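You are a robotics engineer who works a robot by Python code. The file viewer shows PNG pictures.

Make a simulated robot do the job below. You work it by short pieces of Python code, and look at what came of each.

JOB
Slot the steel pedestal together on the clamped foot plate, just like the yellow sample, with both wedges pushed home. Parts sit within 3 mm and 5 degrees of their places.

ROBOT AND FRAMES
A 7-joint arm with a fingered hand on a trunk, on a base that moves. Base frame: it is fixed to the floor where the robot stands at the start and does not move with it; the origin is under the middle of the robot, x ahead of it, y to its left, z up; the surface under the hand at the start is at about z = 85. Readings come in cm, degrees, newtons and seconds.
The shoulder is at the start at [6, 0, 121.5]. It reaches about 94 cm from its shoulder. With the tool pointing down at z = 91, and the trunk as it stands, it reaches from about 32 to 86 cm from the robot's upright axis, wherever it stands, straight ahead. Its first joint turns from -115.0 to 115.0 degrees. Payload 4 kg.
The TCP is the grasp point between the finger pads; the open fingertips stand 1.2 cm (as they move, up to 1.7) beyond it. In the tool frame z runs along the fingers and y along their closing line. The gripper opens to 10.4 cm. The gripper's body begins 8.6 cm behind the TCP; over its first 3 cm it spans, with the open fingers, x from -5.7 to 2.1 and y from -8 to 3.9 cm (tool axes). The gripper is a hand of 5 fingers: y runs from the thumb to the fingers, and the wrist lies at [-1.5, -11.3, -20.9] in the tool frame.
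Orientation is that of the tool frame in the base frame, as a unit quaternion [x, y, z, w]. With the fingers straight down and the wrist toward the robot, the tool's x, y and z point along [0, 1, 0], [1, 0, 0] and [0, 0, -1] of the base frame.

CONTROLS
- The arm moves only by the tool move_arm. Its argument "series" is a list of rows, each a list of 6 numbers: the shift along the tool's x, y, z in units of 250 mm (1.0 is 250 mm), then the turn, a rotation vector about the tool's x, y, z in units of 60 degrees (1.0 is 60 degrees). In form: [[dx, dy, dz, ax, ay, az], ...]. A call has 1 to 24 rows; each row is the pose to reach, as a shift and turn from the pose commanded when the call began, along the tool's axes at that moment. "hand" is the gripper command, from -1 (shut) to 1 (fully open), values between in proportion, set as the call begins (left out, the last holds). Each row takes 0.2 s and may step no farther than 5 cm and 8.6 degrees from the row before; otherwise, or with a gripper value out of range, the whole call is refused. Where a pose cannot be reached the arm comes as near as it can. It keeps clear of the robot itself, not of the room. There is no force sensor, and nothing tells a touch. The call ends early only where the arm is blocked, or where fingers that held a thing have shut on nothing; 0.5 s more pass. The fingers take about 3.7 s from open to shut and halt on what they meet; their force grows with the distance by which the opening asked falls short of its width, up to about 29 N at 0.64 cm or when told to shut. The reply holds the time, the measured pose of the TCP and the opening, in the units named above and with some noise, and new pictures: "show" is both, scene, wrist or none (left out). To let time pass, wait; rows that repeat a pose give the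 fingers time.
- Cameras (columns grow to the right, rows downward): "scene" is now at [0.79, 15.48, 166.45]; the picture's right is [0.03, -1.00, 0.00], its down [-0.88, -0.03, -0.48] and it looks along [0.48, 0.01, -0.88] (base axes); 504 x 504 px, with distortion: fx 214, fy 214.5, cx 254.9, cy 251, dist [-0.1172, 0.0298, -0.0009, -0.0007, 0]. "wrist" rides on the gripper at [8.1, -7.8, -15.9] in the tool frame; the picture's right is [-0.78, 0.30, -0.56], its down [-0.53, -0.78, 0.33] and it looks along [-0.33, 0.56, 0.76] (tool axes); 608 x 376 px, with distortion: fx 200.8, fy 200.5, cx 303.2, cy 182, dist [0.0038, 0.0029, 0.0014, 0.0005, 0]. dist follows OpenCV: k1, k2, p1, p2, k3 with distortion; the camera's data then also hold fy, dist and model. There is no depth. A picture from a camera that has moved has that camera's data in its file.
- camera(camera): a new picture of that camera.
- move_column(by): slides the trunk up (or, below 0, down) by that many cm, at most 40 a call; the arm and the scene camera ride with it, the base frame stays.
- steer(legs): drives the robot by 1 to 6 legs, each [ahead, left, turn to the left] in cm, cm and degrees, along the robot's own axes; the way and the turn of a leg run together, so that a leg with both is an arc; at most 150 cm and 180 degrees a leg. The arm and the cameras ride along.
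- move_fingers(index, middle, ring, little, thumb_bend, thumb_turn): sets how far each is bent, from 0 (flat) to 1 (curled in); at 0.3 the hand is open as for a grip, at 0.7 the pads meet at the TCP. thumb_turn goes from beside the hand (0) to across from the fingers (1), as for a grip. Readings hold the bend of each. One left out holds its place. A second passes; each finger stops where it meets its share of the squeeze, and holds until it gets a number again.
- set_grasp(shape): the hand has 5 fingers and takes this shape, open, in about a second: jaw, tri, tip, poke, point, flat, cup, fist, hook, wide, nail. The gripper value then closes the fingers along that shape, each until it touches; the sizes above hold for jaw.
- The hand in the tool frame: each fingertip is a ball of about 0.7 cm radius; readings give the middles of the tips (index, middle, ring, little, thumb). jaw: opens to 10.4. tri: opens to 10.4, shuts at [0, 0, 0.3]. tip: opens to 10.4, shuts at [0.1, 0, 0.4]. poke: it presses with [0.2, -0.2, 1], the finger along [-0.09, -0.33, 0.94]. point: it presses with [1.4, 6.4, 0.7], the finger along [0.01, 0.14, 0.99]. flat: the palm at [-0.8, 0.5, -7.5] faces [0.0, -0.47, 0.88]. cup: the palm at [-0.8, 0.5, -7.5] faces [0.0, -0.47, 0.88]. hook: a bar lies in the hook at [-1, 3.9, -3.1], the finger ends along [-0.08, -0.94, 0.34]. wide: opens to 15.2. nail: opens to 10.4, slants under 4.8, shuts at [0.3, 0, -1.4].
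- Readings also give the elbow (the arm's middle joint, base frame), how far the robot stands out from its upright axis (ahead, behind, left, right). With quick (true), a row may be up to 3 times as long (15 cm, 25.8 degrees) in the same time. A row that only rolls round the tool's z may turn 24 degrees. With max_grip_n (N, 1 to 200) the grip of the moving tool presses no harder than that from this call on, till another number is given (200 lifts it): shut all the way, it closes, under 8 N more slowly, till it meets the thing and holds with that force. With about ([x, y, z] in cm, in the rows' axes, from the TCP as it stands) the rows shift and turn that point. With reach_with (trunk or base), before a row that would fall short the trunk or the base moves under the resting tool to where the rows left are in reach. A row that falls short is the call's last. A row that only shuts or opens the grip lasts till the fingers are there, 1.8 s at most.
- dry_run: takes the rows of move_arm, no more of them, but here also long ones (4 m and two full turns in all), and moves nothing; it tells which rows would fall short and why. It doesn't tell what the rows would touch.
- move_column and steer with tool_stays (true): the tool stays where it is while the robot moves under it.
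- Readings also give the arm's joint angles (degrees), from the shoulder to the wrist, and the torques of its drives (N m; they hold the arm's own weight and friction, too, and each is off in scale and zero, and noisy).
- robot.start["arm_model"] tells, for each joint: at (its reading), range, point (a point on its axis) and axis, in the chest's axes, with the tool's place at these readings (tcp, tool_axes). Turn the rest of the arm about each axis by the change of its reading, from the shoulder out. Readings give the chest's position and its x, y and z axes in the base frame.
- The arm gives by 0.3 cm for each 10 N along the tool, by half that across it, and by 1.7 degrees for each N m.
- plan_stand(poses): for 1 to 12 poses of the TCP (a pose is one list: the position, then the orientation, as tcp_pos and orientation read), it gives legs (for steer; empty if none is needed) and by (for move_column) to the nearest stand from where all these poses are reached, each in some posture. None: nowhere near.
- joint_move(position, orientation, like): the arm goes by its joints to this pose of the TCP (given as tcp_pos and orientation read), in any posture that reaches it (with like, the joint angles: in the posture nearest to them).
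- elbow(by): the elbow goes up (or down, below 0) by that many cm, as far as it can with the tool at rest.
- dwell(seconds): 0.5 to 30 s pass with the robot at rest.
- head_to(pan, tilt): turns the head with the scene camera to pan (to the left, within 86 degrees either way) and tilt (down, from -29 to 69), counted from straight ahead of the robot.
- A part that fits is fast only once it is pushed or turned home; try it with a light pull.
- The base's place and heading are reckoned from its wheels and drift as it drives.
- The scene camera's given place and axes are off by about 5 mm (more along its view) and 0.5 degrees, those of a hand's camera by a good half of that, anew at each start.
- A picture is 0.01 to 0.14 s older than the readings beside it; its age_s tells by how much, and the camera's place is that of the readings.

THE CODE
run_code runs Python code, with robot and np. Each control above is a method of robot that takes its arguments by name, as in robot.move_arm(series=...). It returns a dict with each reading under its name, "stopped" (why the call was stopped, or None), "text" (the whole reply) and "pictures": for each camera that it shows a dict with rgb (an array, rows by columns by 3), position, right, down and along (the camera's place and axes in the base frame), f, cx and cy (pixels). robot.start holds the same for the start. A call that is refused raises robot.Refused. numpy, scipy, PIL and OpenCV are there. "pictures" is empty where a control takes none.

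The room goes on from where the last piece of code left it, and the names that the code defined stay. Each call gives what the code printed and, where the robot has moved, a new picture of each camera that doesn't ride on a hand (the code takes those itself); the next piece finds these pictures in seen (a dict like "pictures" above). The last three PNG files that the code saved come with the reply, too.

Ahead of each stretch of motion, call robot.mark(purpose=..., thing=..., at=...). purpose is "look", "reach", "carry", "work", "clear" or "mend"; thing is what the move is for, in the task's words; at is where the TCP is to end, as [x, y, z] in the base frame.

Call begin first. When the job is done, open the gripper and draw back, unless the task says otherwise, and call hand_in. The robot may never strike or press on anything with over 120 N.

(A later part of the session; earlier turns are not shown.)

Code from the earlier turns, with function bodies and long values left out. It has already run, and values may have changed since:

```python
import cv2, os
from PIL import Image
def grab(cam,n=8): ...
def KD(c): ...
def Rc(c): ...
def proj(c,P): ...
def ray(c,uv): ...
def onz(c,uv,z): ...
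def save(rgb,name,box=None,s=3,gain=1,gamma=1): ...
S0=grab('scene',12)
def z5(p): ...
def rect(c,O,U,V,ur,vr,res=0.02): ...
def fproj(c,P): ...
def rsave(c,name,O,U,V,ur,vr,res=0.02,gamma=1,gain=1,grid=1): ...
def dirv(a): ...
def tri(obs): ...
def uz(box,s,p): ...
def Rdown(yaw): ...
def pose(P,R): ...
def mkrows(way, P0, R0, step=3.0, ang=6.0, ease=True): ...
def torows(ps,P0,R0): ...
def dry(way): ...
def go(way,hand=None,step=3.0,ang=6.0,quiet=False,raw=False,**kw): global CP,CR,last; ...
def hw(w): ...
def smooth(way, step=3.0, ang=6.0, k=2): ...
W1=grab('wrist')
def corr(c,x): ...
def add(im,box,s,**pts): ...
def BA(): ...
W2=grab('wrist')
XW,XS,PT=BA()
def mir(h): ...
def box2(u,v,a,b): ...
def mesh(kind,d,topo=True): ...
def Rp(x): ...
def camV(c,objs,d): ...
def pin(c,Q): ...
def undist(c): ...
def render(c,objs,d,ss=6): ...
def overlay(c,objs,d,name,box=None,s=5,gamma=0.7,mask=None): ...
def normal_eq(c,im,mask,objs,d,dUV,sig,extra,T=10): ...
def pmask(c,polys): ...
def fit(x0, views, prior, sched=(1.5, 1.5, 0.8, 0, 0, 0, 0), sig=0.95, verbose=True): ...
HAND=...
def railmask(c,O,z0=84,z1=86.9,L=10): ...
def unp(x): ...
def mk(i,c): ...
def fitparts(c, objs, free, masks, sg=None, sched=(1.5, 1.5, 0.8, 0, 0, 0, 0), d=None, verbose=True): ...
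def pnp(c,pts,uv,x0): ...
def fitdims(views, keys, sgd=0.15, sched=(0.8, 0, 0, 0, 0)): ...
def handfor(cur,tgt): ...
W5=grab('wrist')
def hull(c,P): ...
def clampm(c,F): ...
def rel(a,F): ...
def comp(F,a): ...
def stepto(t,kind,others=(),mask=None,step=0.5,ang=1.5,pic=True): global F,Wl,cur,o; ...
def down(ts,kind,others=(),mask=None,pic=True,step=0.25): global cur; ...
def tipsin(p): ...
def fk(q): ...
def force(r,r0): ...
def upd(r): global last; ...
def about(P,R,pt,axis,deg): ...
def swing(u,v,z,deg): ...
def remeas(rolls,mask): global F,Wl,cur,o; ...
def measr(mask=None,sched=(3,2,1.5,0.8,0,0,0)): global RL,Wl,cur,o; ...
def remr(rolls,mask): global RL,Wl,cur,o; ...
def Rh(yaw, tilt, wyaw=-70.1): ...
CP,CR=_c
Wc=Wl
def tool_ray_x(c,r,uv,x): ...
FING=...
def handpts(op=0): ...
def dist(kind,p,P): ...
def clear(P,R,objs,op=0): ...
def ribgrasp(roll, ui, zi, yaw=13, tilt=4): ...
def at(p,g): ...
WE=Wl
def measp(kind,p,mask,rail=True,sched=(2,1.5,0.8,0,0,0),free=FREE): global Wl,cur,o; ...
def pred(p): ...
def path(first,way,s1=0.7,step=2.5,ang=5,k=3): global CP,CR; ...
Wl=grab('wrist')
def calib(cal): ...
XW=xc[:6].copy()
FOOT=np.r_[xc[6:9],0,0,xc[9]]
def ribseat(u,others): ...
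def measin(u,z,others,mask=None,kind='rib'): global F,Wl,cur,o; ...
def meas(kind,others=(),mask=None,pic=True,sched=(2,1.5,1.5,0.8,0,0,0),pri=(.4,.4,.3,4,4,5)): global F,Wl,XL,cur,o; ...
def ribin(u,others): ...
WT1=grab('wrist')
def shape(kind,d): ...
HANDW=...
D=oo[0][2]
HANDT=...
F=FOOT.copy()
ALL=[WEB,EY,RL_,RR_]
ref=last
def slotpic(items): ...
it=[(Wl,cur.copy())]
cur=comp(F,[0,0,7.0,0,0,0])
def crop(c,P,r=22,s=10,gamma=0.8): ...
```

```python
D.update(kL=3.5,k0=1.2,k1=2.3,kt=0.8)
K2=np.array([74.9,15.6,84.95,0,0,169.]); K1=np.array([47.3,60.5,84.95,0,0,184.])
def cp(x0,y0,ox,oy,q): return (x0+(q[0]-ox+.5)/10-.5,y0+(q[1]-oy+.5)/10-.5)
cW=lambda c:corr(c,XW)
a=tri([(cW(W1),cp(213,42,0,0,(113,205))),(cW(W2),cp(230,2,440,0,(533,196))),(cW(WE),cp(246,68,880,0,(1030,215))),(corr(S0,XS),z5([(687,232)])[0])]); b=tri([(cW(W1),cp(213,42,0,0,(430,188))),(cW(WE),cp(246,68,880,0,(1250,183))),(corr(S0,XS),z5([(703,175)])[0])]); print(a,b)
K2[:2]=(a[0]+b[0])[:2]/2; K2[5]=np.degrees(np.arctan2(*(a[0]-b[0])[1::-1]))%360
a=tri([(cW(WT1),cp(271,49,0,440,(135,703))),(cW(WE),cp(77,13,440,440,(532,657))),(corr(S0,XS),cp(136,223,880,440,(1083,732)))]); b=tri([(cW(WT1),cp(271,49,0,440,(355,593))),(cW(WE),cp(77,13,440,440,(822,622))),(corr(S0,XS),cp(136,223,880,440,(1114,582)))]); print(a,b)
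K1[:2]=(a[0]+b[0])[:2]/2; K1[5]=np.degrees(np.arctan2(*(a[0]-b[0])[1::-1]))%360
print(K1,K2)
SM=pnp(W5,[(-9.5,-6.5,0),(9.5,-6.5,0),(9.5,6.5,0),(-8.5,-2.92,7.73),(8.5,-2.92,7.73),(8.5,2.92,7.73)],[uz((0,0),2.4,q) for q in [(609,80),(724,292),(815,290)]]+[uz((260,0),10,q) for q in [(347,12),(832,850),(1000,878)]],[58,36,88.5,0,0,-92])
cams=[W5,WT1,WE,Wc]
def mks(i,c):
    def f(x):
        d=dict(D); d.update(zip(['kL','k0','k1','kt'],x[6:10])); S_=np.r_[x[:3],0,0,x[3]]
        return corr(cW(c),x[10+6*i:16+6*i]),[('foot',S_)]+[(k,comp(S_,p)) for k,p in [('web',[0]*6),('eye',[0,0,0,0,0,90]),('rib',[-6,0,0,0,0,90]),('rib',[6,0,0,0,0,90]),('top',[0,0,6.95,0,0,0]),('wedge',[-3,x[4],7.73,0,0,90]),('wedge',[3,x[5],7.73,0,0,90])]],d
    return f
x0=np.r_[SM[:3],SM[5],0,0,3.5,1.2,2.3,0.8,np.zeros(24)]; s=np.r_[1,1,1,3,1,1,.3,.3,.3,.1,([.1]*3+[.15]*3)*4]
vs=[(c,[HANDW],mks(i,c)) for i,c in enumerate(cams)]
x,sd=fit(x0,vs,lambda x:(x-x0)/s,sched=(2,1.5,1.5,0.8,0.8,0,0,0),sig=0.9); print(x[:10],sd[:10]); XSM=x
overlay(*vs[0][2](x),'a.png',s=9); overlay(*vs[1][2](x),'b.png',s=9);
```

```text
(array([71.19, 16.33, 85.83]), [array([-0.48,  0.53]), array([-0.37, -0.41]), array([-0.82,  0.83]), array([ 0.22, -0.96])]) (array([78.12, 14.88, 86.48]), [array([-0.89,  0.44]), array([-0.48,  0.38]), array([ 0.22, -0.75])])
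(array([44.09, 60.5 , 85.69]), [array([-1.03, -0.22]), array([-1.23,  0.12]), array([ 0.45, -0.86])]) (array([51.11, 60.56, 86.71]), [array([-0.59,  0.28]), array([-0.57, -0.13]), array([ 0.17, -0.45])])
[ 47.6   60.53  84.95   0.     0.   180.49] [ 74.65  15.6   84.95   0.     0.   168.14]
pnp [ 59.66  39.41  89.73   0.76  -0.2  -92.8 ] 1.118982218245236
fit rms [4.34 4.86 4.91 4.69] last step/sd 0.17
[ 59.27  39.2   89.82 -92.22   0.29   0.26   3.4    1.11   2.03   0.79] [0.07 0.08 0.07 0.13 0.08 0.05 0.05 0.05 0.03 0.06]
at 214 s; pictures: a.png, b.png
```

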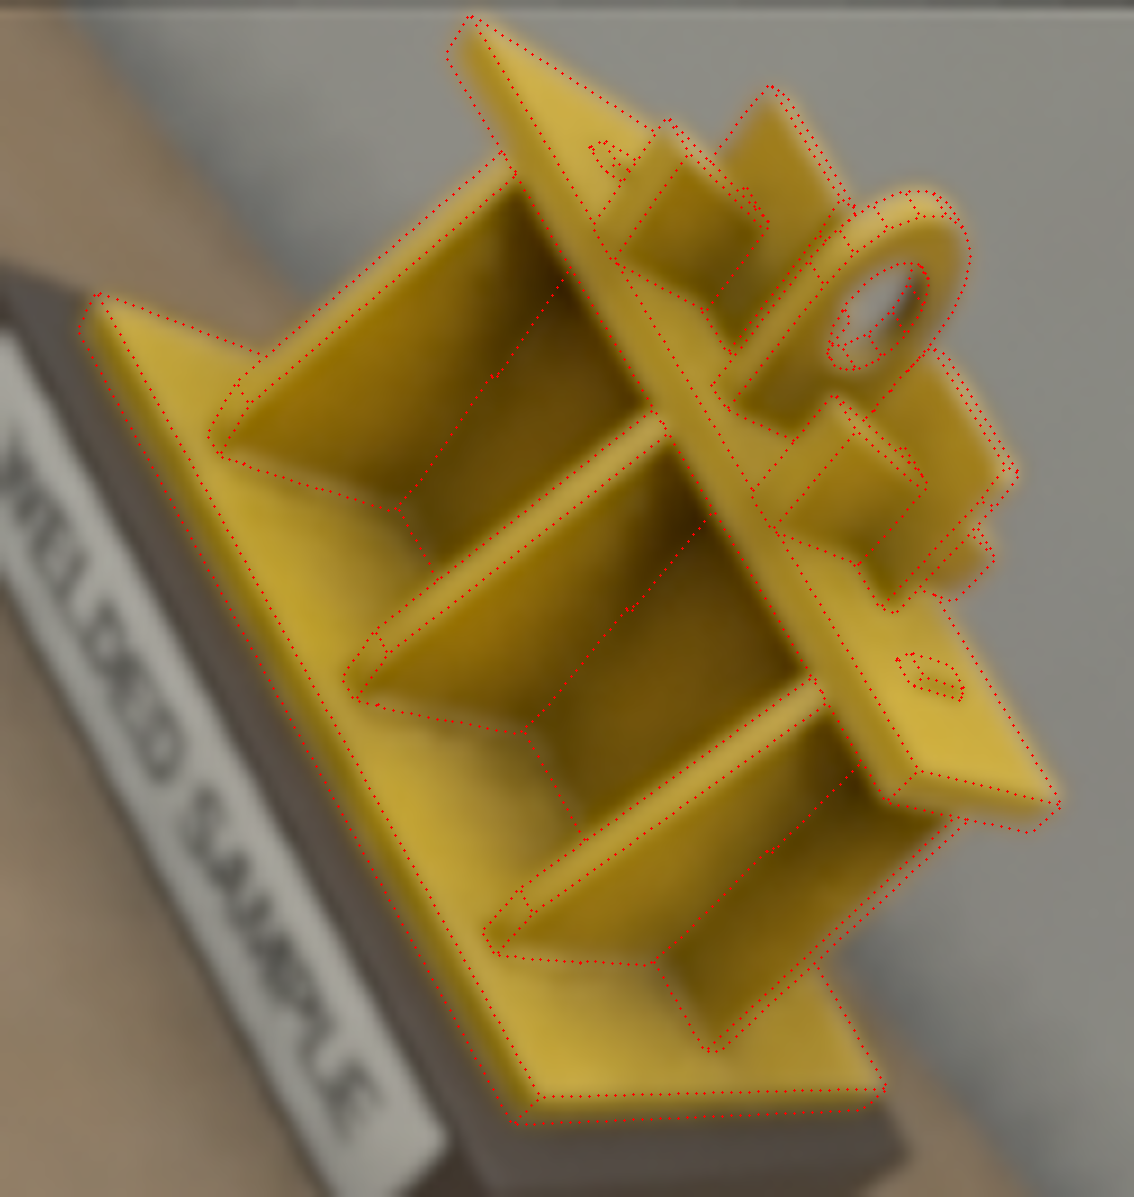

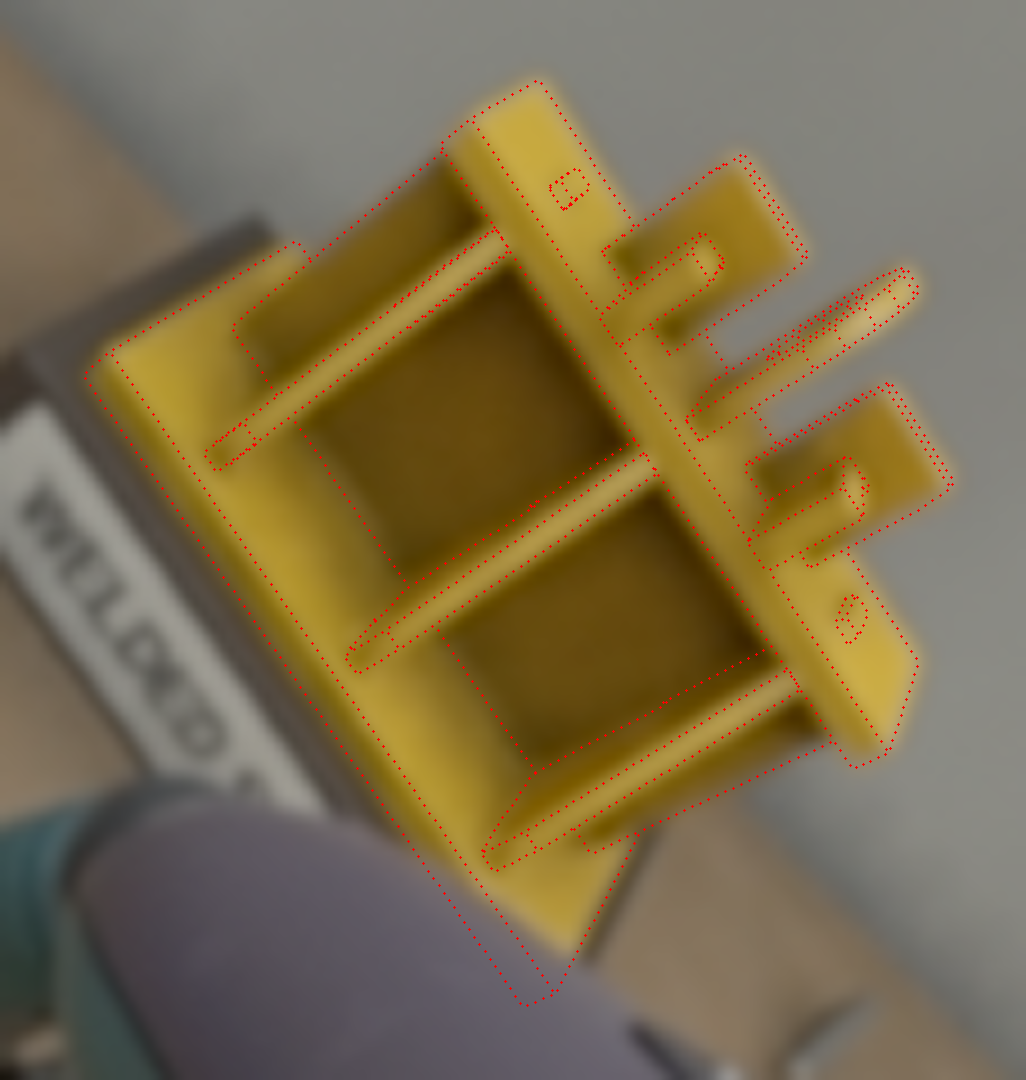

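```python
D.update(kL=3.48,k0=1.05,k1=2.03,kt=0.78)
def wgrasp(roll,si=2.3,zi=0.95,yaw=9,tilt=5):
    # wedge frame: +x to the thin end; index tip si from the thick end
    P,R=ribgrasp(roll,D['kL']-si,zi,yaw,tilt); P=P+[0,0.0,0]; Q=Rp([0,0,0,0,0,180]); return Q@P,Q@R
OB=[('web',np.zeros(6)),('eye',[0,0,0.1,0,0,90]),('top',[0,0,6.95,0,0,0])]
for roll in (5,-5,-12,-20):
    g=wgrasp(roll); print('roll',roll,np.round([g[0]+g[1]@np.array(f[0][0]) for f in FING],2).tolist())
    for n,K in (('K1',K1),('K2',K2)):
        print('  ',n,dry([at(K+[0,0,20,0,0,0],g),at(K+[0,0,6,0,0,0],g),at(K,g)]).split('fingertips')[0][:330].replace('\n',' | '))
    for u in (-3,3):
        print('   u',u,[(e,round(min(v.min() for k,v in clear(*at(np.array([u,e+D['kL'],7.75,0,0,90]),g),OB[:2],1.0).items()),2)) for e in (-6.2,-5.8,-5.4,-5.0,-4.6)])
```

```text
roll 5 [[-1.18, -0.76, 0.95], [-2.96, -0.65, 0.83], [-4.62, -0.58, 1.04], [-6.12, -0.9, 2.14], [-1.88, 0.74, 0.96]]
   K1 every row is in reach | 
   K2 would fall short: row 1, 2, 3 (row 1: joint 4 at its end (1 is at the shoulder); short by 2.2 cm and 4.0 degrees; no clear posture reaches the last pose from here; it does with the base 10.0 cm ahead and 0.0 to the left; it does with the tool turned by [-2.0, -30.0, -3.0] degrees about the base axes; with reach_with the robot lo
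   u -3 [(-6.2, np.float64(0.84)), (-5.8, np.float64(0.44)), (-5.4, np.float64(0.05)), (-5.0, np.float64(-0.33)), (-4.6, np.float64(-0.72))]
   u 3 [(-6.2, np.float64(2.15)), (-5.8, np.float64(1.83)), (-5.4, np.float64(1.43)), (-5.0, np.float64(1.04)), (-4.6, np.float64(0.64))]
roll -5 [[-1.18, -0.76, 0.95], [-2.96, -0.65, 1.15], [-4.55, -0.58, 1.63], [-5.84, -0.9, 2.98], [-1.86, 0.74, 1.08]]
   K1 every row is in reach | 
   K2 would fall short: row 3 (row 3: joint 4 at its end (1 is at the shoulder); short by 4.0 cm and 0.0 degrees; the last pose is in reach with the trunk moved by -5.0 cm; with reach_with the robot looks for a place from which the rows are in reach) | 
   u -3 [(-6.2, np.float64(0.43)), (-5.8, np.float64(0.04)), (-5.4, np.float64(-0.35)), (-5.0, np.float64(-0.71)), (-4.6, np.float64(-1.03))]
   u 3 [(-6.2, np.float64(1.91)), (-5.8, np.float64(1.51)), (-5.4, np.float64(1.12)), (-5.0, np.float64(0.73)), (-4.6, np.float64(0.33))]
roll -12 [[-1.18, -0.76, 0.95], [-2.92, -0.65, 1.36], [-4.44, -0.58, 2.04], [-5.55, -0.9, 3.53], [-1.84, 0.74, 1.16]]
   K1 every row is in reach | 
   K2 every row is in reach | 
   u -3 [(-6.2, np.float64(0.07)), (-5.8, np.float64(-0.27)), (-5.4, np.float64(-0.66)), (-5.0, np.float64(-1.01)), (-4.6, np.float64(-1.18))]
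   u 3 [(-6.2, np.float64(1.57)), (-5.8, np.float64(1.2)), (-5.4, np.float64(0.83)), (-5.0, np.float64(0.44)), (-4.6, np.float64(0.05))]
roll -20 [[-1.18, -0.76, 0.95], [-2.85, -0.65, 1.6], [-4.26, -0.58, 2.48], [-5.15, -0.9, 4.12], [-1.81, 0.74, 1.25]]
   K1 every row is in reach | 
   K2 every row is in reach | 
   u -3 [(-6.2, np.float64(-0.35)), (-5.8, np.float64(-0.69)), (-5.4, np.float64(-1.03)), (-5.0, np.float64(-1.18)), (-4.6, np.float64(-1.18))]
   u 3 [(-6.2, np.float64(1.18)), (-5.8, np.float64(0.82)), (-5.4, np.float64(0.47)), (-5.0, np.float64(0.11)), (-4.6, np.float64(-0.26))]
at 214 s; pictures: scene
```

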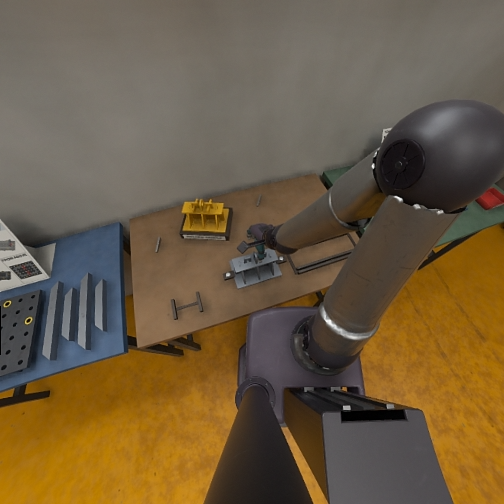

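```python
print(onz(cW(W1),[uz((0,0),2.4,q) for q in [(560,55),(700,180),(860,325)]],84.95)@dirv(20))
G1=wgrasp(5,zi=1.05); G2=wgrasp(-14,zi=0.92)
def wp(u,e,z=7.78): return comp(FOOT,[u,e+D['kL'],z,0,0,90])
for K,g,u in ((K1,G1,-3),(K2,G2,3)):
    mid=np.r_[(K[:2]+wp(u,-8)[:2])/2,104,0,0,100]
    print(dry([at(K+[0,0,18,0,0,0],g),at(K,g),at(K+[0,0,16,0,0,0],g),at(mid,g),at(wp(u,-8.5,16),g),at(wp(u,-8),g),at(wp(u,-5.4),g)]))
```

```text
[86.04 86.26 86.16]
every row is in reach
fingertips at the last pose, as now bent (base frame): [[36.1, 14.1, 95.0], [34.7, 13.1, 94.9], [33.2, 12.3, 95.1], [31.8, 11.8, 96.4], [31.1, 22.1, 94.1]]
every row is in reach
fingertips at the last pose, as now bent (base frame): [[38.3, 8.5, 94.7], [36.9, 7.6, 95.1], [35.5, 6.8, 95.8], [34.6, 6.5, 97.6], [33.1, 16.4, 94.5]]
at 214 s; pictures: scene
```

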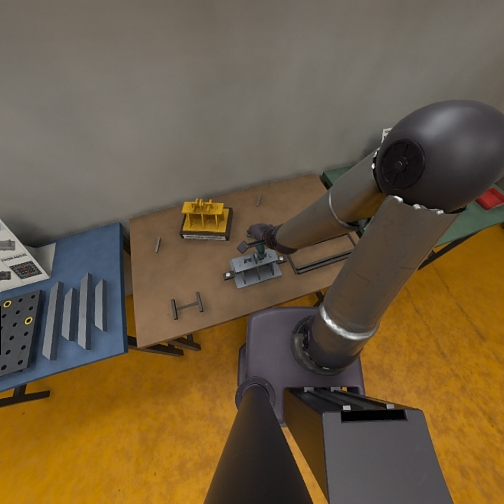

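```python
robot.mark(purpose='reach',thing='first wedge',at=list(map(float,at(K1,G1)[0])))
P,R=at(K1,G1)
way=[(np.array([40,42,105.]),Rdown(65)),(P+[-3,-1,15],R),(P+[0,0,5],R)]
go(smooth(way,step=3,ang=6,k=3),raw=True,hand=hw(3.6)); print(last['elbow'])
WK1=grab('wrist'); save(WK1['rgb'],'w.png',None,2.4,gamma=0.8)
oo=fitdims([(WK1,[('wedge',K1)],[[1,1,.1,.2,.2,5]],[HAND])],['kL','k0','k1','kt'],sgd=0.06,sched=(3,3,2,1.5,0.8,0,0,0)); overlay(*oo[0],'a.png',s=12);
```

```text
t 220.3 cmd [49.5  60.69 91.29] err [0.05 0.12 0.03] rot [-0.21  0.08 -0.18] w 3.59
  q [-37.2, 91.6, 45.9, 20.6, -6.3, 52.5, -65.0] tau [-0.23, -24.22, 3.65, -5.48, 0.57, -0.09, 0.12]
  tips [[0.64, 2.52, 0.38], [-1.05, 2.49, 0.37], [-2.82, 2.64, 0.07], [-4.2, 2.77, -1.2], [0.05, -2.59, 0.27]] chest [0.23, 0.31, 121.55]
[34.26, 21.33, 120.46]
fit rms [0.62] last step/sd 0.15
{'kL': (3.482, 0.06), 'k0': (1.052, 0.06), 'k1': (2.031, 0.06), 'kt': (0.784, 0.059)}
[[ 46.88  60.12  84.95   0.     0.   181.33]]
[[0.26 0.16 0.1  0.2  0.2  3.33]]
at 220 s; pictures: scene, w.png, a.png
```

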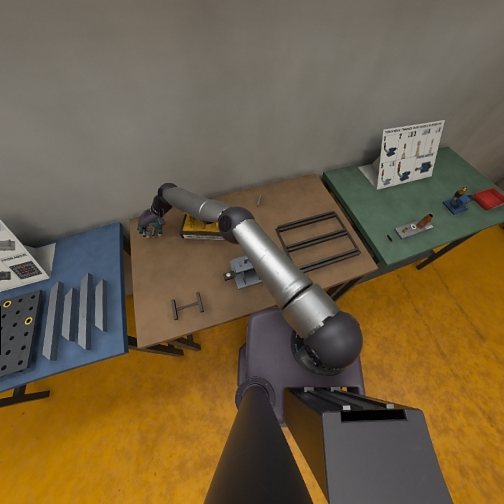

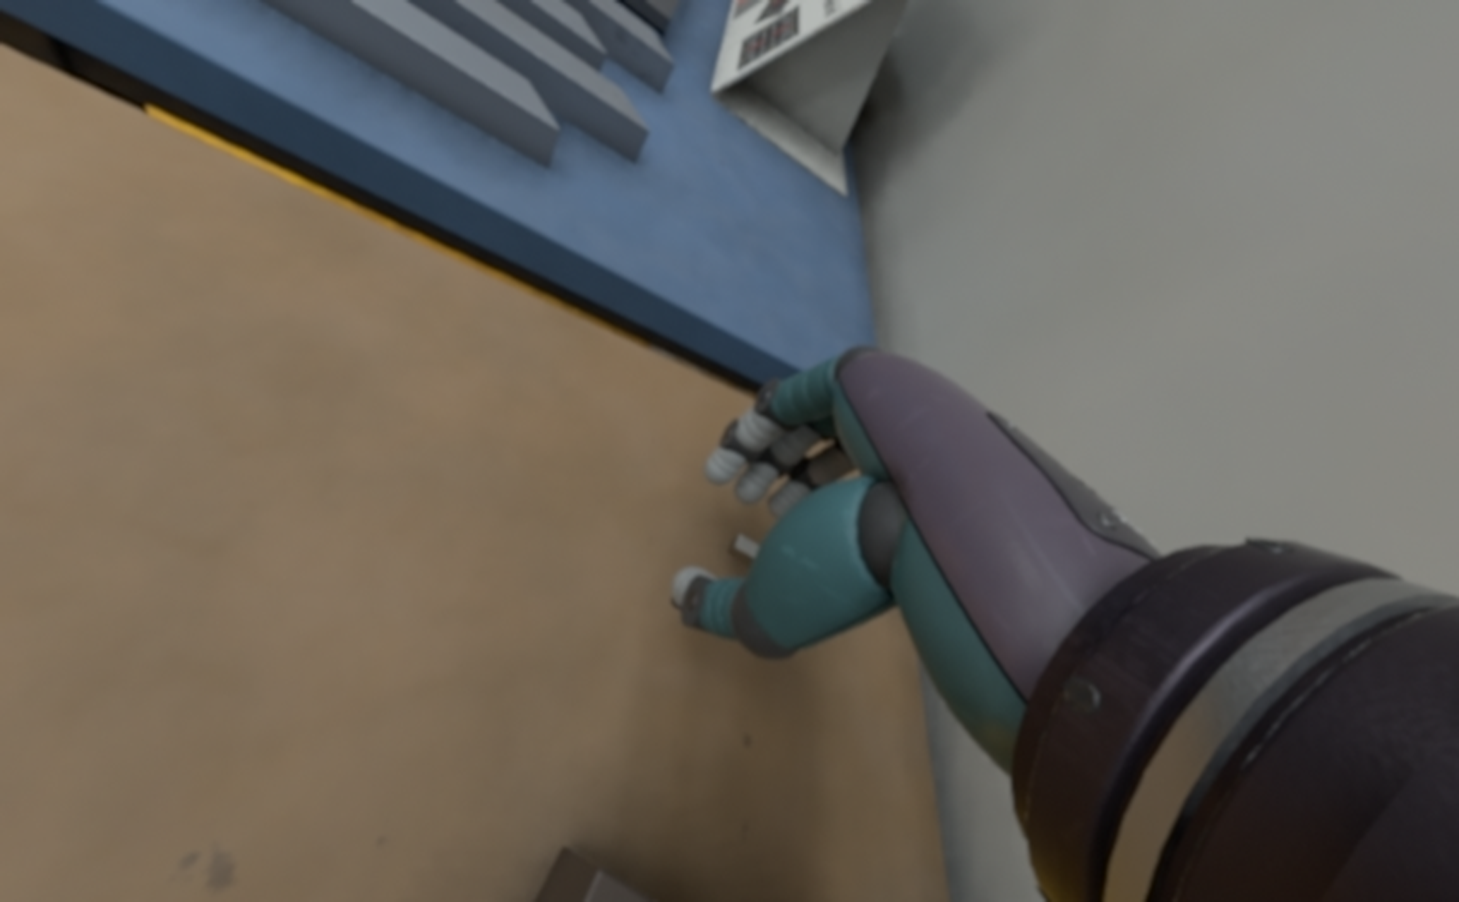

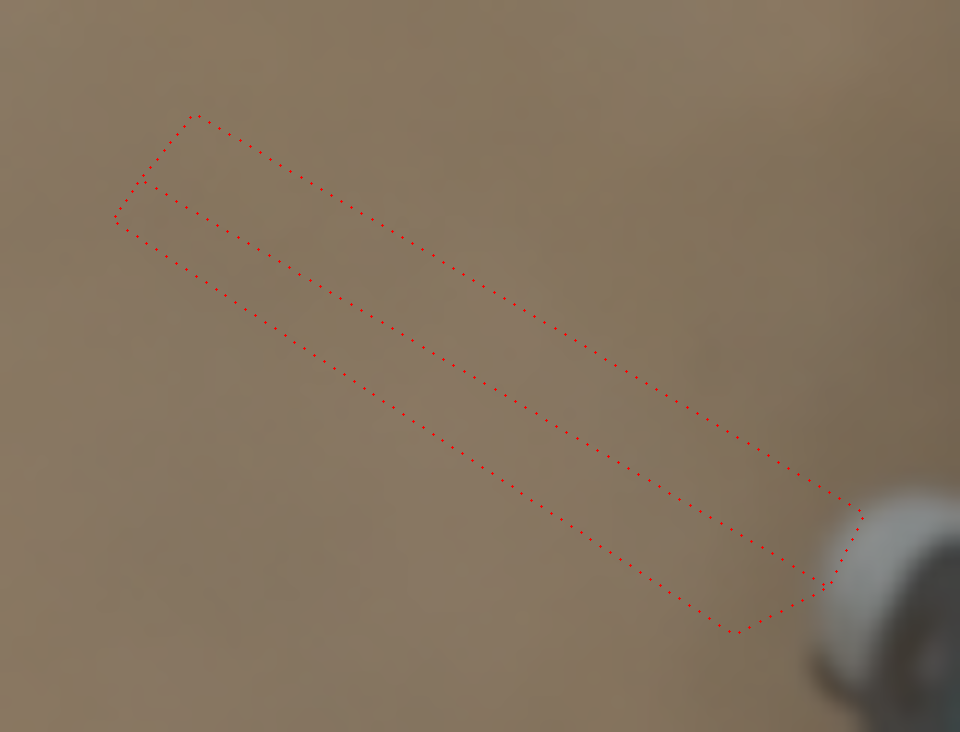

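```python
print(last['text'])
S2=grab('scene')
a=np.hstack([c['rgb'][180:290,115:245] for c in (S0,S2)]); save(a,'a.png',None,6)
save(WK1['rgb'],'b.png',(250,160,400,300),8,gamma=0.7)
print(onz(cW(WK1),[uz((0,0),2.4,q) for q in [(738,540),(758,555)]],86.0), onz(cW(WK1),[uz((0,0),2.4,q) for q in [(565,848)]],85.0),onz(cW(WK1),[uz((0,0),2.4,q) for q in [(598,870)]],89.0))
print(onz(cW(WT1),[uz((0,0),2.4,q) for q in [(797,258)]],85.0),WK1['position'])
```

```text
time_s: 220.3
tcp_pos: [49.55, 60.81, 91.32]
orientation: [-0.079, 0.995, 0.045, -0.041]
gripper_width: 3.59
shape: jaw
bend: [0.56, 0.56, 0.56, 0.56, 0.57, 1.0]
fingertips: [[0.64, 2.52, 0.38], [-1.05, 2.49, 0.37], [-2.82, 2.64, 0.07], [-4.2, 2.77, -1.2], [0.05, -2.59, 0.27]]
joint angles: [-37.2, 91.6, 45.9, 20.6, -6.3, 52.5, -65.0]
joint torques: [-0.23, -24.22, 3.65, -5.48, 0.57, -0.09, 0.12]
elbow: [34.26, 21.33, 120.46]
joints allow a turn about the tool's z of: [110.0, 0.0]
trunk travel left (down, up): [-79.5, 19.5]
robot x, y, heading: [0.31, -0.13, 0.1]
stands out: [60.5, 27.6, 66.9, 27.6]
chest position: [0.23, 0.31, 121.55]
chest axes: [[1.0, 0.0, -0.0018], [0.0, 1.0, -0.0024], [0.0018, 0.0024, 1.0]]
head pan, tilt: [1.6, 61.4]
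[[52.69 64.43 86.  ]
 [54.11 64.44 86.  ]] [[51.83 50.5  85.  ]] [[51.65 50.44 89.  ]]
[[52.21 50.35 85.  ]] [ 44.22  50.49 106.93]
at 220 s; pictures: a.png, b.png
```

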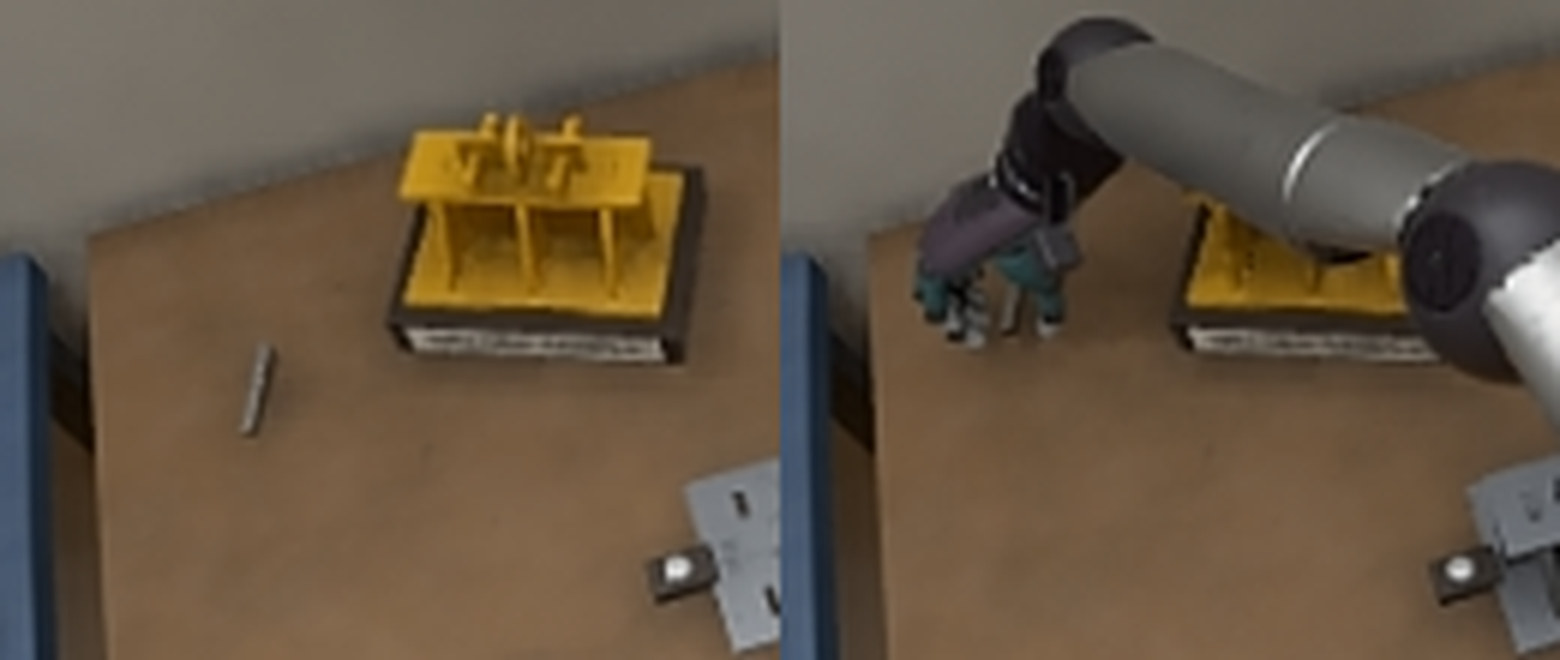

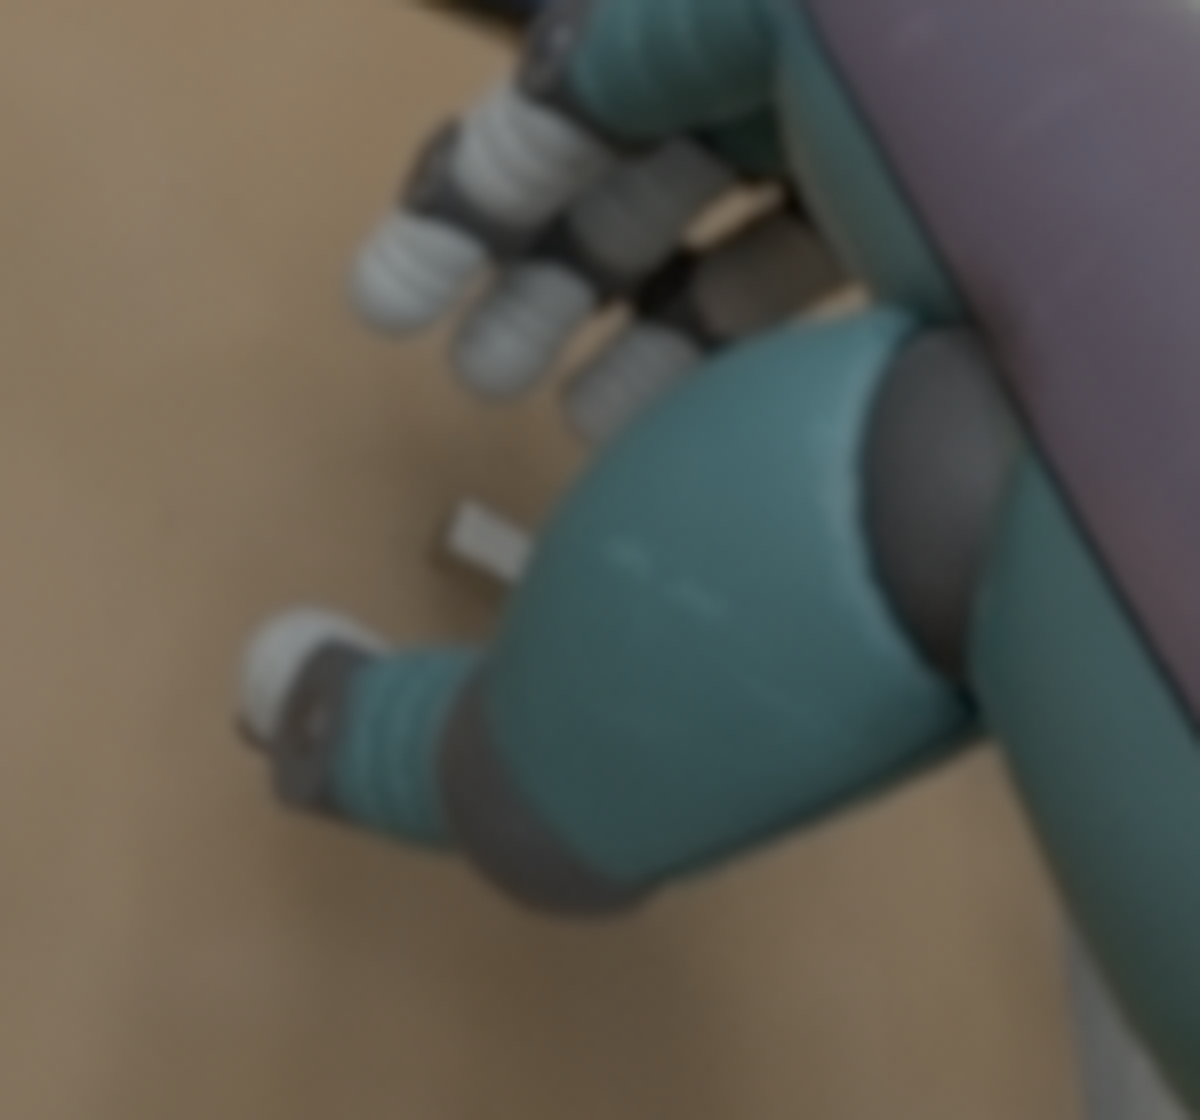

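```python
K1=np.array([56.15,64.45,84.95,0,0,180.4])
print(dry([at(K1+[0,0,5,0,0,0],G1),at(K1,G1)]))
print(robot.plan_stand(poses=[pose(*at(K1,G1)),pose(*at(K1+[0,0,8,0,0,0],G1)),pose(*at(K2,G2)),pose(*at(wp(-3,-8),G1)),pose(*at(wp(3,-8),G2))])['text'])
cs=corr(S0,XS); a=np.clip(255*(S0['rgb']/255)**0.6,0,255).astype(np.uint8); a=cv2.resize(a[250:420,100:380],None,fx=5,fy=5,interpolation=cv2.INTER_CUBIC)
for z,col in ((0,(255,0,0)),(30,(0,0,255))):
    q=(fproj(cs,np.array([(27.6,42.6,z),(27.6,-12.6,z),(-10,-12.6,z),(-10,42.6,z)]))-(100,250))*5; cv2.polylines(a,[q.astype(np.int32)],True,col,1)
Image.fromarray(a).save('a.png')
print(onz(cs,[(200,350),(183,355),(190,338),(318,303),(322,297)],0))
```

```text
would fall short: row 1, 2 (row 1: joint 4 at its end (1 is at the shoulder); short by 8.3 cm and 0.0 degrees; no clear posture reaches the last pose from here; it does with the base 14.1 cm ahead and 14.1 to the left; with reach_with the robot looks for a place from which the rows are in reach)
fingertips at the last pose, as now bent (base frame): [[57.1, 67.1, 86.2], [58.8, 67.3, 86.1], [60.5, 67.7, 86.3], [61.9, 68.0, 87.5], [58.5, 62.1, 85.8]]
legs: None
by: None
[[  9.18  55.59  -0.  ]
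 [  5.02  67.64   0.  ]
 [ 17.19  64.25   0.  ]
 [ 46.85 -33.73   0.  ]
 [ 51.85 -37.52   0.  ]]
at 220 s; pictures: scene, a.png
```

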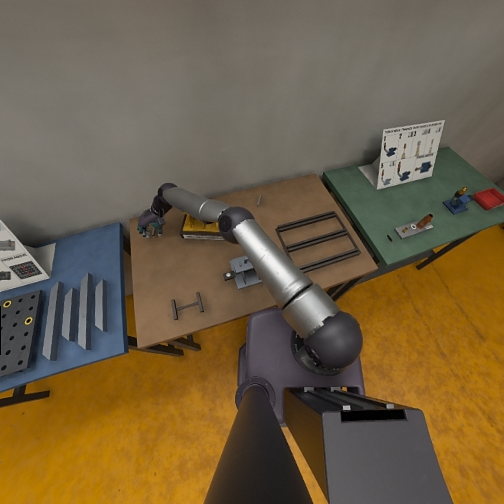

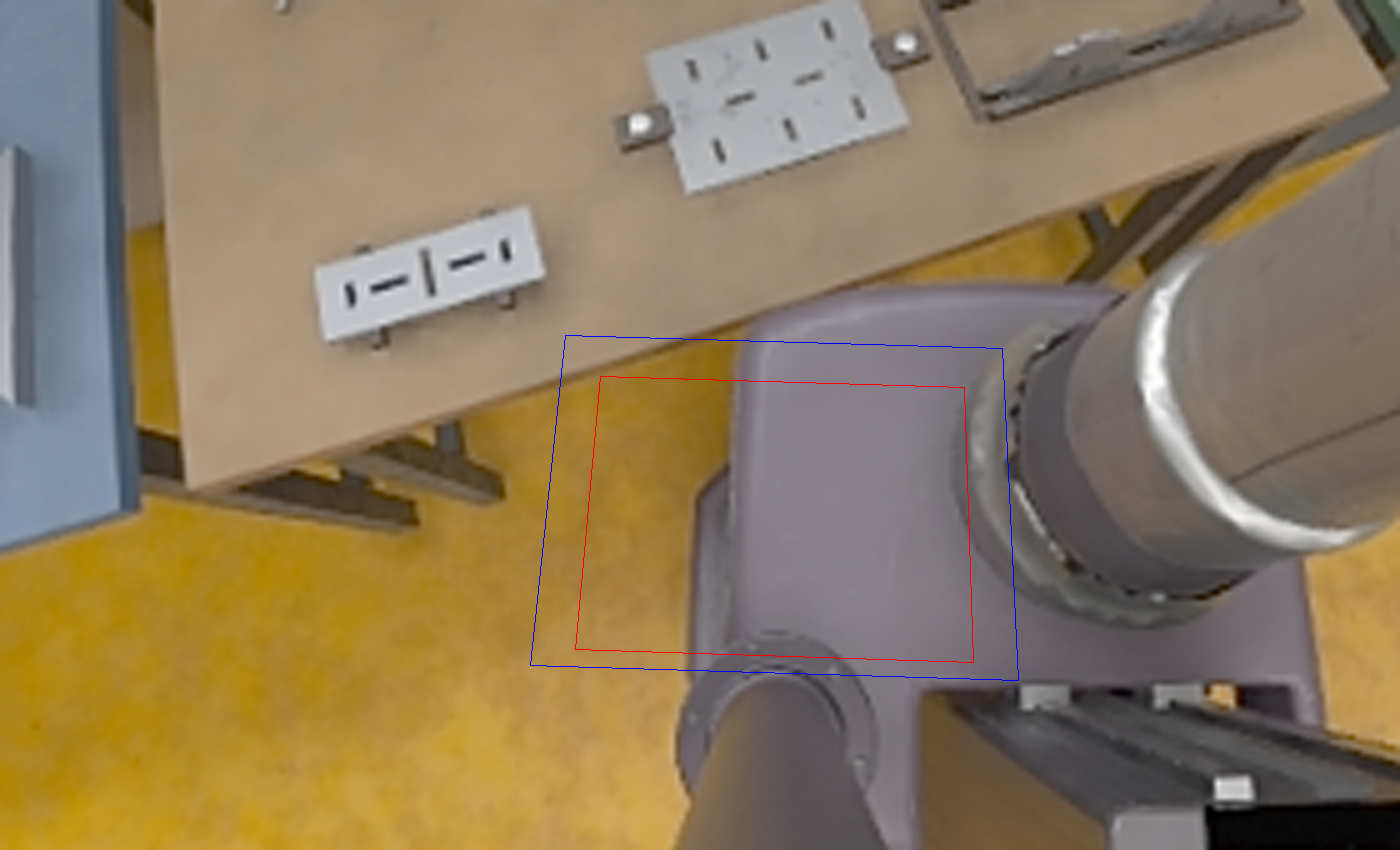

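```python
print(robot.plan_stand(poses=[pose(*at(K1,G1)),pose(*at(K1+[0,0,8,0,0,0],G1))])['text'])
print(robot.plan_stand(poses=[pose(*at(K1,G1)),pose(*at(wp(-3,-8),G1))])['text'])
for roll,yaw in ((-18,9),(-24,9),(-30,9),(-24,4)):
    g=wgrasp(roll,si=2.1,zi=0.85,yaw=yaw)
    print(roll,dry([at(K1+[0,0,4,0,0,0],g),at(K1,g)]).split('fingertips')[0].replace('\n',' | '))
    print('   ',[(e,round(float(min(v.min() for k,v in clear(*at(np.array([3,e+D['kL'],7.75,0,0,90]),g),OB[:2],1.0).items())),2)) for e in (-6.2,-5.8,-5.4,-5.0,-4.6)])
for roll in (0,-3,-6,-9):
    g=wgrasp(roll,si=2.15)
    print(roll,dry([(np.array([45,20,110.]),Rdown(80)),at(K2+[0,0,4,0,0,0],g),at(K2,g)]).split('fingertips')[0].replace('\n',' | '))
    print('   ',[(e,round(float(min(v.min() for k,v in clear(*at(np.array([-3,e+D['kL'],7.75,0,0,90]),g),OB[:2],1.0).items())),2)) for e in (-6.2,-5.8,-5.4,-5.0,-4.6)])
```

```text
legs: [[15.0, 22.5, 0.0]]
by: 0.0
legs: [[22.5, 0.0, 0.0], [0.0, 0.0, 15.0]]
by: 10.0
-18 would fall short: row 1, 2 (row 1: joint 4 at its end (1 is at the shoulder); short by 6.1 cm and 15.0 degrees; no clear posture reaches the last pose from here; it does with the base 7.1 cm ahead and 7.1 to the left; with reach_with the robot looks for a place from which the rows are in reach) | 
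    [(-6.2, 1.43), (-5.8, 1.06), (-5.4, 0.69), (-5.0, 0.34), (-4.6, -0.03)]
-24 would fall short: row 1, 2 (row 1: joint 4 at its end (1 is at the shoulder); short by 2.6 cm and 7.0 degrees; the last pose is in reach with the trunk moved by -10.0 cm; with reach_with the robot looks for a place from which the rows are in reach) | 
    [(-6.2, 1.09), (-5.8, 0.74), (-5.4, 0.4), (-5.0, 0.05), (-4.6, -0.29)]
-30 would fall short: row 2 (row 2: joint 4 at its end (1 is at the shoulder); short by 0.8 cm and 0.0 degrees; the last pose is in reach with the trunk moved by -5.0 cm; with reach_with the robot looks for a place from which the rows are in reach) | 
    [(-6.2, 0.69), (-5.8, 0.39), (-5.4, 0.04), (-5.0, -0.27), (-4.6, -0.59)]
-24 would fall short: row 2 (row 2: joint 4 at its end (1 is at the shoulder); short by 3.1 cm and 0.0 degrees; the last pose is in reach with the trunk moved by -5.0 cm; with reach_with the robot looks for a place from which the rows are in reach) | 
    [(-6.2, 0.77), (-5.8, 0.42), (-5.4, 0.07), (-5.0, -0.26), (-4.6, -0.61)]
0 would fall short: row 2, 3 (row 2: joint 4 at its end (1 is at the shoulder); short by 1.9 cm and 1.0 degrees; no clear posture reaches the last pose from here; it does with the base 10.0 cm ahead and 0.0 to the left; it does with the tool turned by [-1.0, -30.0, -3.0] degrees about the base axes; with reach_with the robot looks for a place from which the rows are in reach) | 
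    [(-6.2, 0.8), (-5.8, 0.41), (-5.4, 0.02), (-5.0, -0.37), (-4.6, -0.76)]
-3 would fall short: row 2, 3 (row 2: joint 4 at its end (1 is at the shoulder); short by 0.8 cm and 0.0 degrees; the last pose is in reach with the trunk moved by -15.0 cm; with reach_with the robot looks for a place from which the rows are in reach) | 
    [(-6.2, 0.67), (-5.8, 0.27), (-5.4, -0.12), (-5.0, -0.48), (-4.6, -0.87)]
-6 would fall short: row 3 (row 3: joint 4 at its end (1 is at the shoulder); short by 1.1 cm and 0.0 degrees; the last pose is in reach with the trunk moved by -5.0 cm; with reach_with the robot looks for a place from which the rows are in reach) | 
    [(-6.2, 0.52), (-5.8, 0.14), (-5.4, -0.25), (-5.0, -0.61), (-4.6, -0.96)]
-9 every row is in reach | 
    [(-6.2, 0.37), (-5.8, 0.01), (-5.4, -0.38), (-5.0, -0.75), (-4.6, -1.03)]
at 220 s; pictures: scene
```

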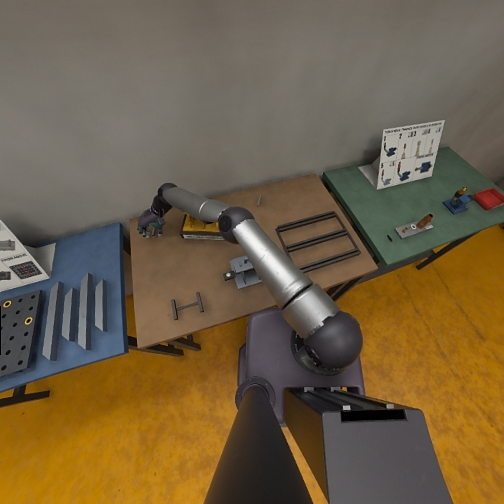

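```python
G1=wgrasp(-27,si=2.15,zi=0.85,yaw=7)
robot.mark(purpose='reach',thing='first wedge',at=list(map(float,at(K1,G1)[0])))
r=robot.move_column(by=-7,tool_stays=True); upd(r); print(r['chest position'],r['elbow'],r['joint angles'])
print(dry([(CP,CR)]), CP+np.array(r['fingertips'])@CR.T)
print(dry([at(K1+[0,0,3.5,0,0,0],G1),at(K1+[0.5,0.3,0,0,0,0],G1)]))
```

```text
t 222.1 err [0.15 0.12 0.01] rot [-0.2   0.07  0.04] w 3.59 None tips [[0.64, 2.52, 0.38], [-1.05, 2.49, 0.37], [-2.82, 2.64, 0.07], [-4.2, 2.77, -1.2], [0.05, -2.59, 0.27]] [0.56, 0.56, 0.56, 0.56, 0.57, 1.0]
[0.16, 0.27, 114.68] [34.34, 20.06, 118.35] [-35.4, 83.9, 45.9, 25.7, -7.2, 54.8, -60.8]
every row is in reach
fingertips at the last pose, as now bent (base frame): [[48.6, 63.2, 91.2], [50.2, 63.5, 91.1], [51.9, 63.8, 91.3], [53.4, 64.1, 92.5], [50.0, 58.3, 90.8]] [[48.45 63.1  91.21]
 [50.11 63.35 91.09]
 [51.86 63.76 91.27]
 [53.31 64.   92.45]
 [49.84 58.16 90.76]]
every row is in reach
fingertips at the last pose, as now bent (base frame): [[57.8, 67.4, 85.9], [59.3, 67.6, 86.7], [60.6, 67.9, 87.7], [61.2, 68.2, 89.5], [59.0, 62.5, 86.1]]
at 222 s; pictures: scene
```

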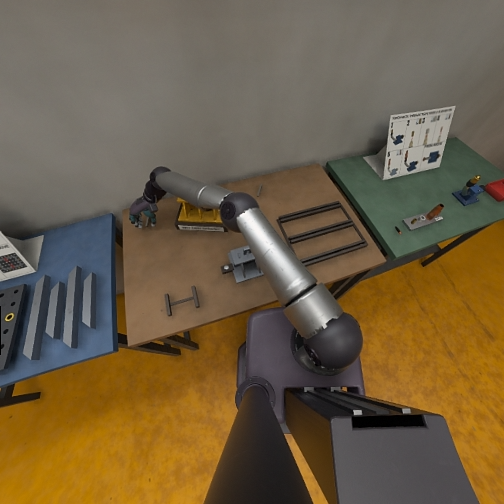

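```python
import inspect
print(CP,CR)
print({k:v for k,v in last.items() if k not in ('text','pictures')})
c=grab('wrist',3)
save(c['rgb'],'a.png',None,2)
```

```text
[49.5  60.69 91.29] [[-0.98 -0.16 -0.09]
 [-0.16  0.98  0.09]
 [ 0.07  0.1  -0.99]]
{'stopped': None, 'time_s': 222.1, 'tcp_pos': [49.65, 60.81, 91.3], 'orientation': [-0.081, 0.995, 0.045, -0.041], 'gripper_width': 3.59, 'shape': 'jaw', 'bend': [0.56, 0.56, 0.56, 0.56, 0.57, 1.0], 'fingertips': [[0.64, 2.52, 0.38], [-1.05, 2.49, 0.37], [-2.82, 2.64, 0.07], [-4.2, 2.77, -1.2], [0.05, -2.59, 0.27]], 'joint angles': [-35.4, 83.9, 45.9, 25.7, -7.2, 54.8, -60.8], 'joint torques': [-0.52, -24.28, 3.96, -5.48, 0.64, -0.14, 0.05], 'elbow': [34.34, 20.06, 118.35], 'trunk travel left (down, up)': [-72.5, 26.5], 'robot x, y, heading': [0.31, -0.13, 0.1], 'stands out': [60.6, 27.6, 66.9, 27.6], 'chest position': [0.16, 0.27, 114.68], 'chest axes': [[1.0, 0.0, -0.0019], [0.0, 1.0, -0.0024], [0.0019, 0.0024, 1.0]], 'head pan, tilt': [1.6, 61.4]}
at 222 s; pictures: a.png
```

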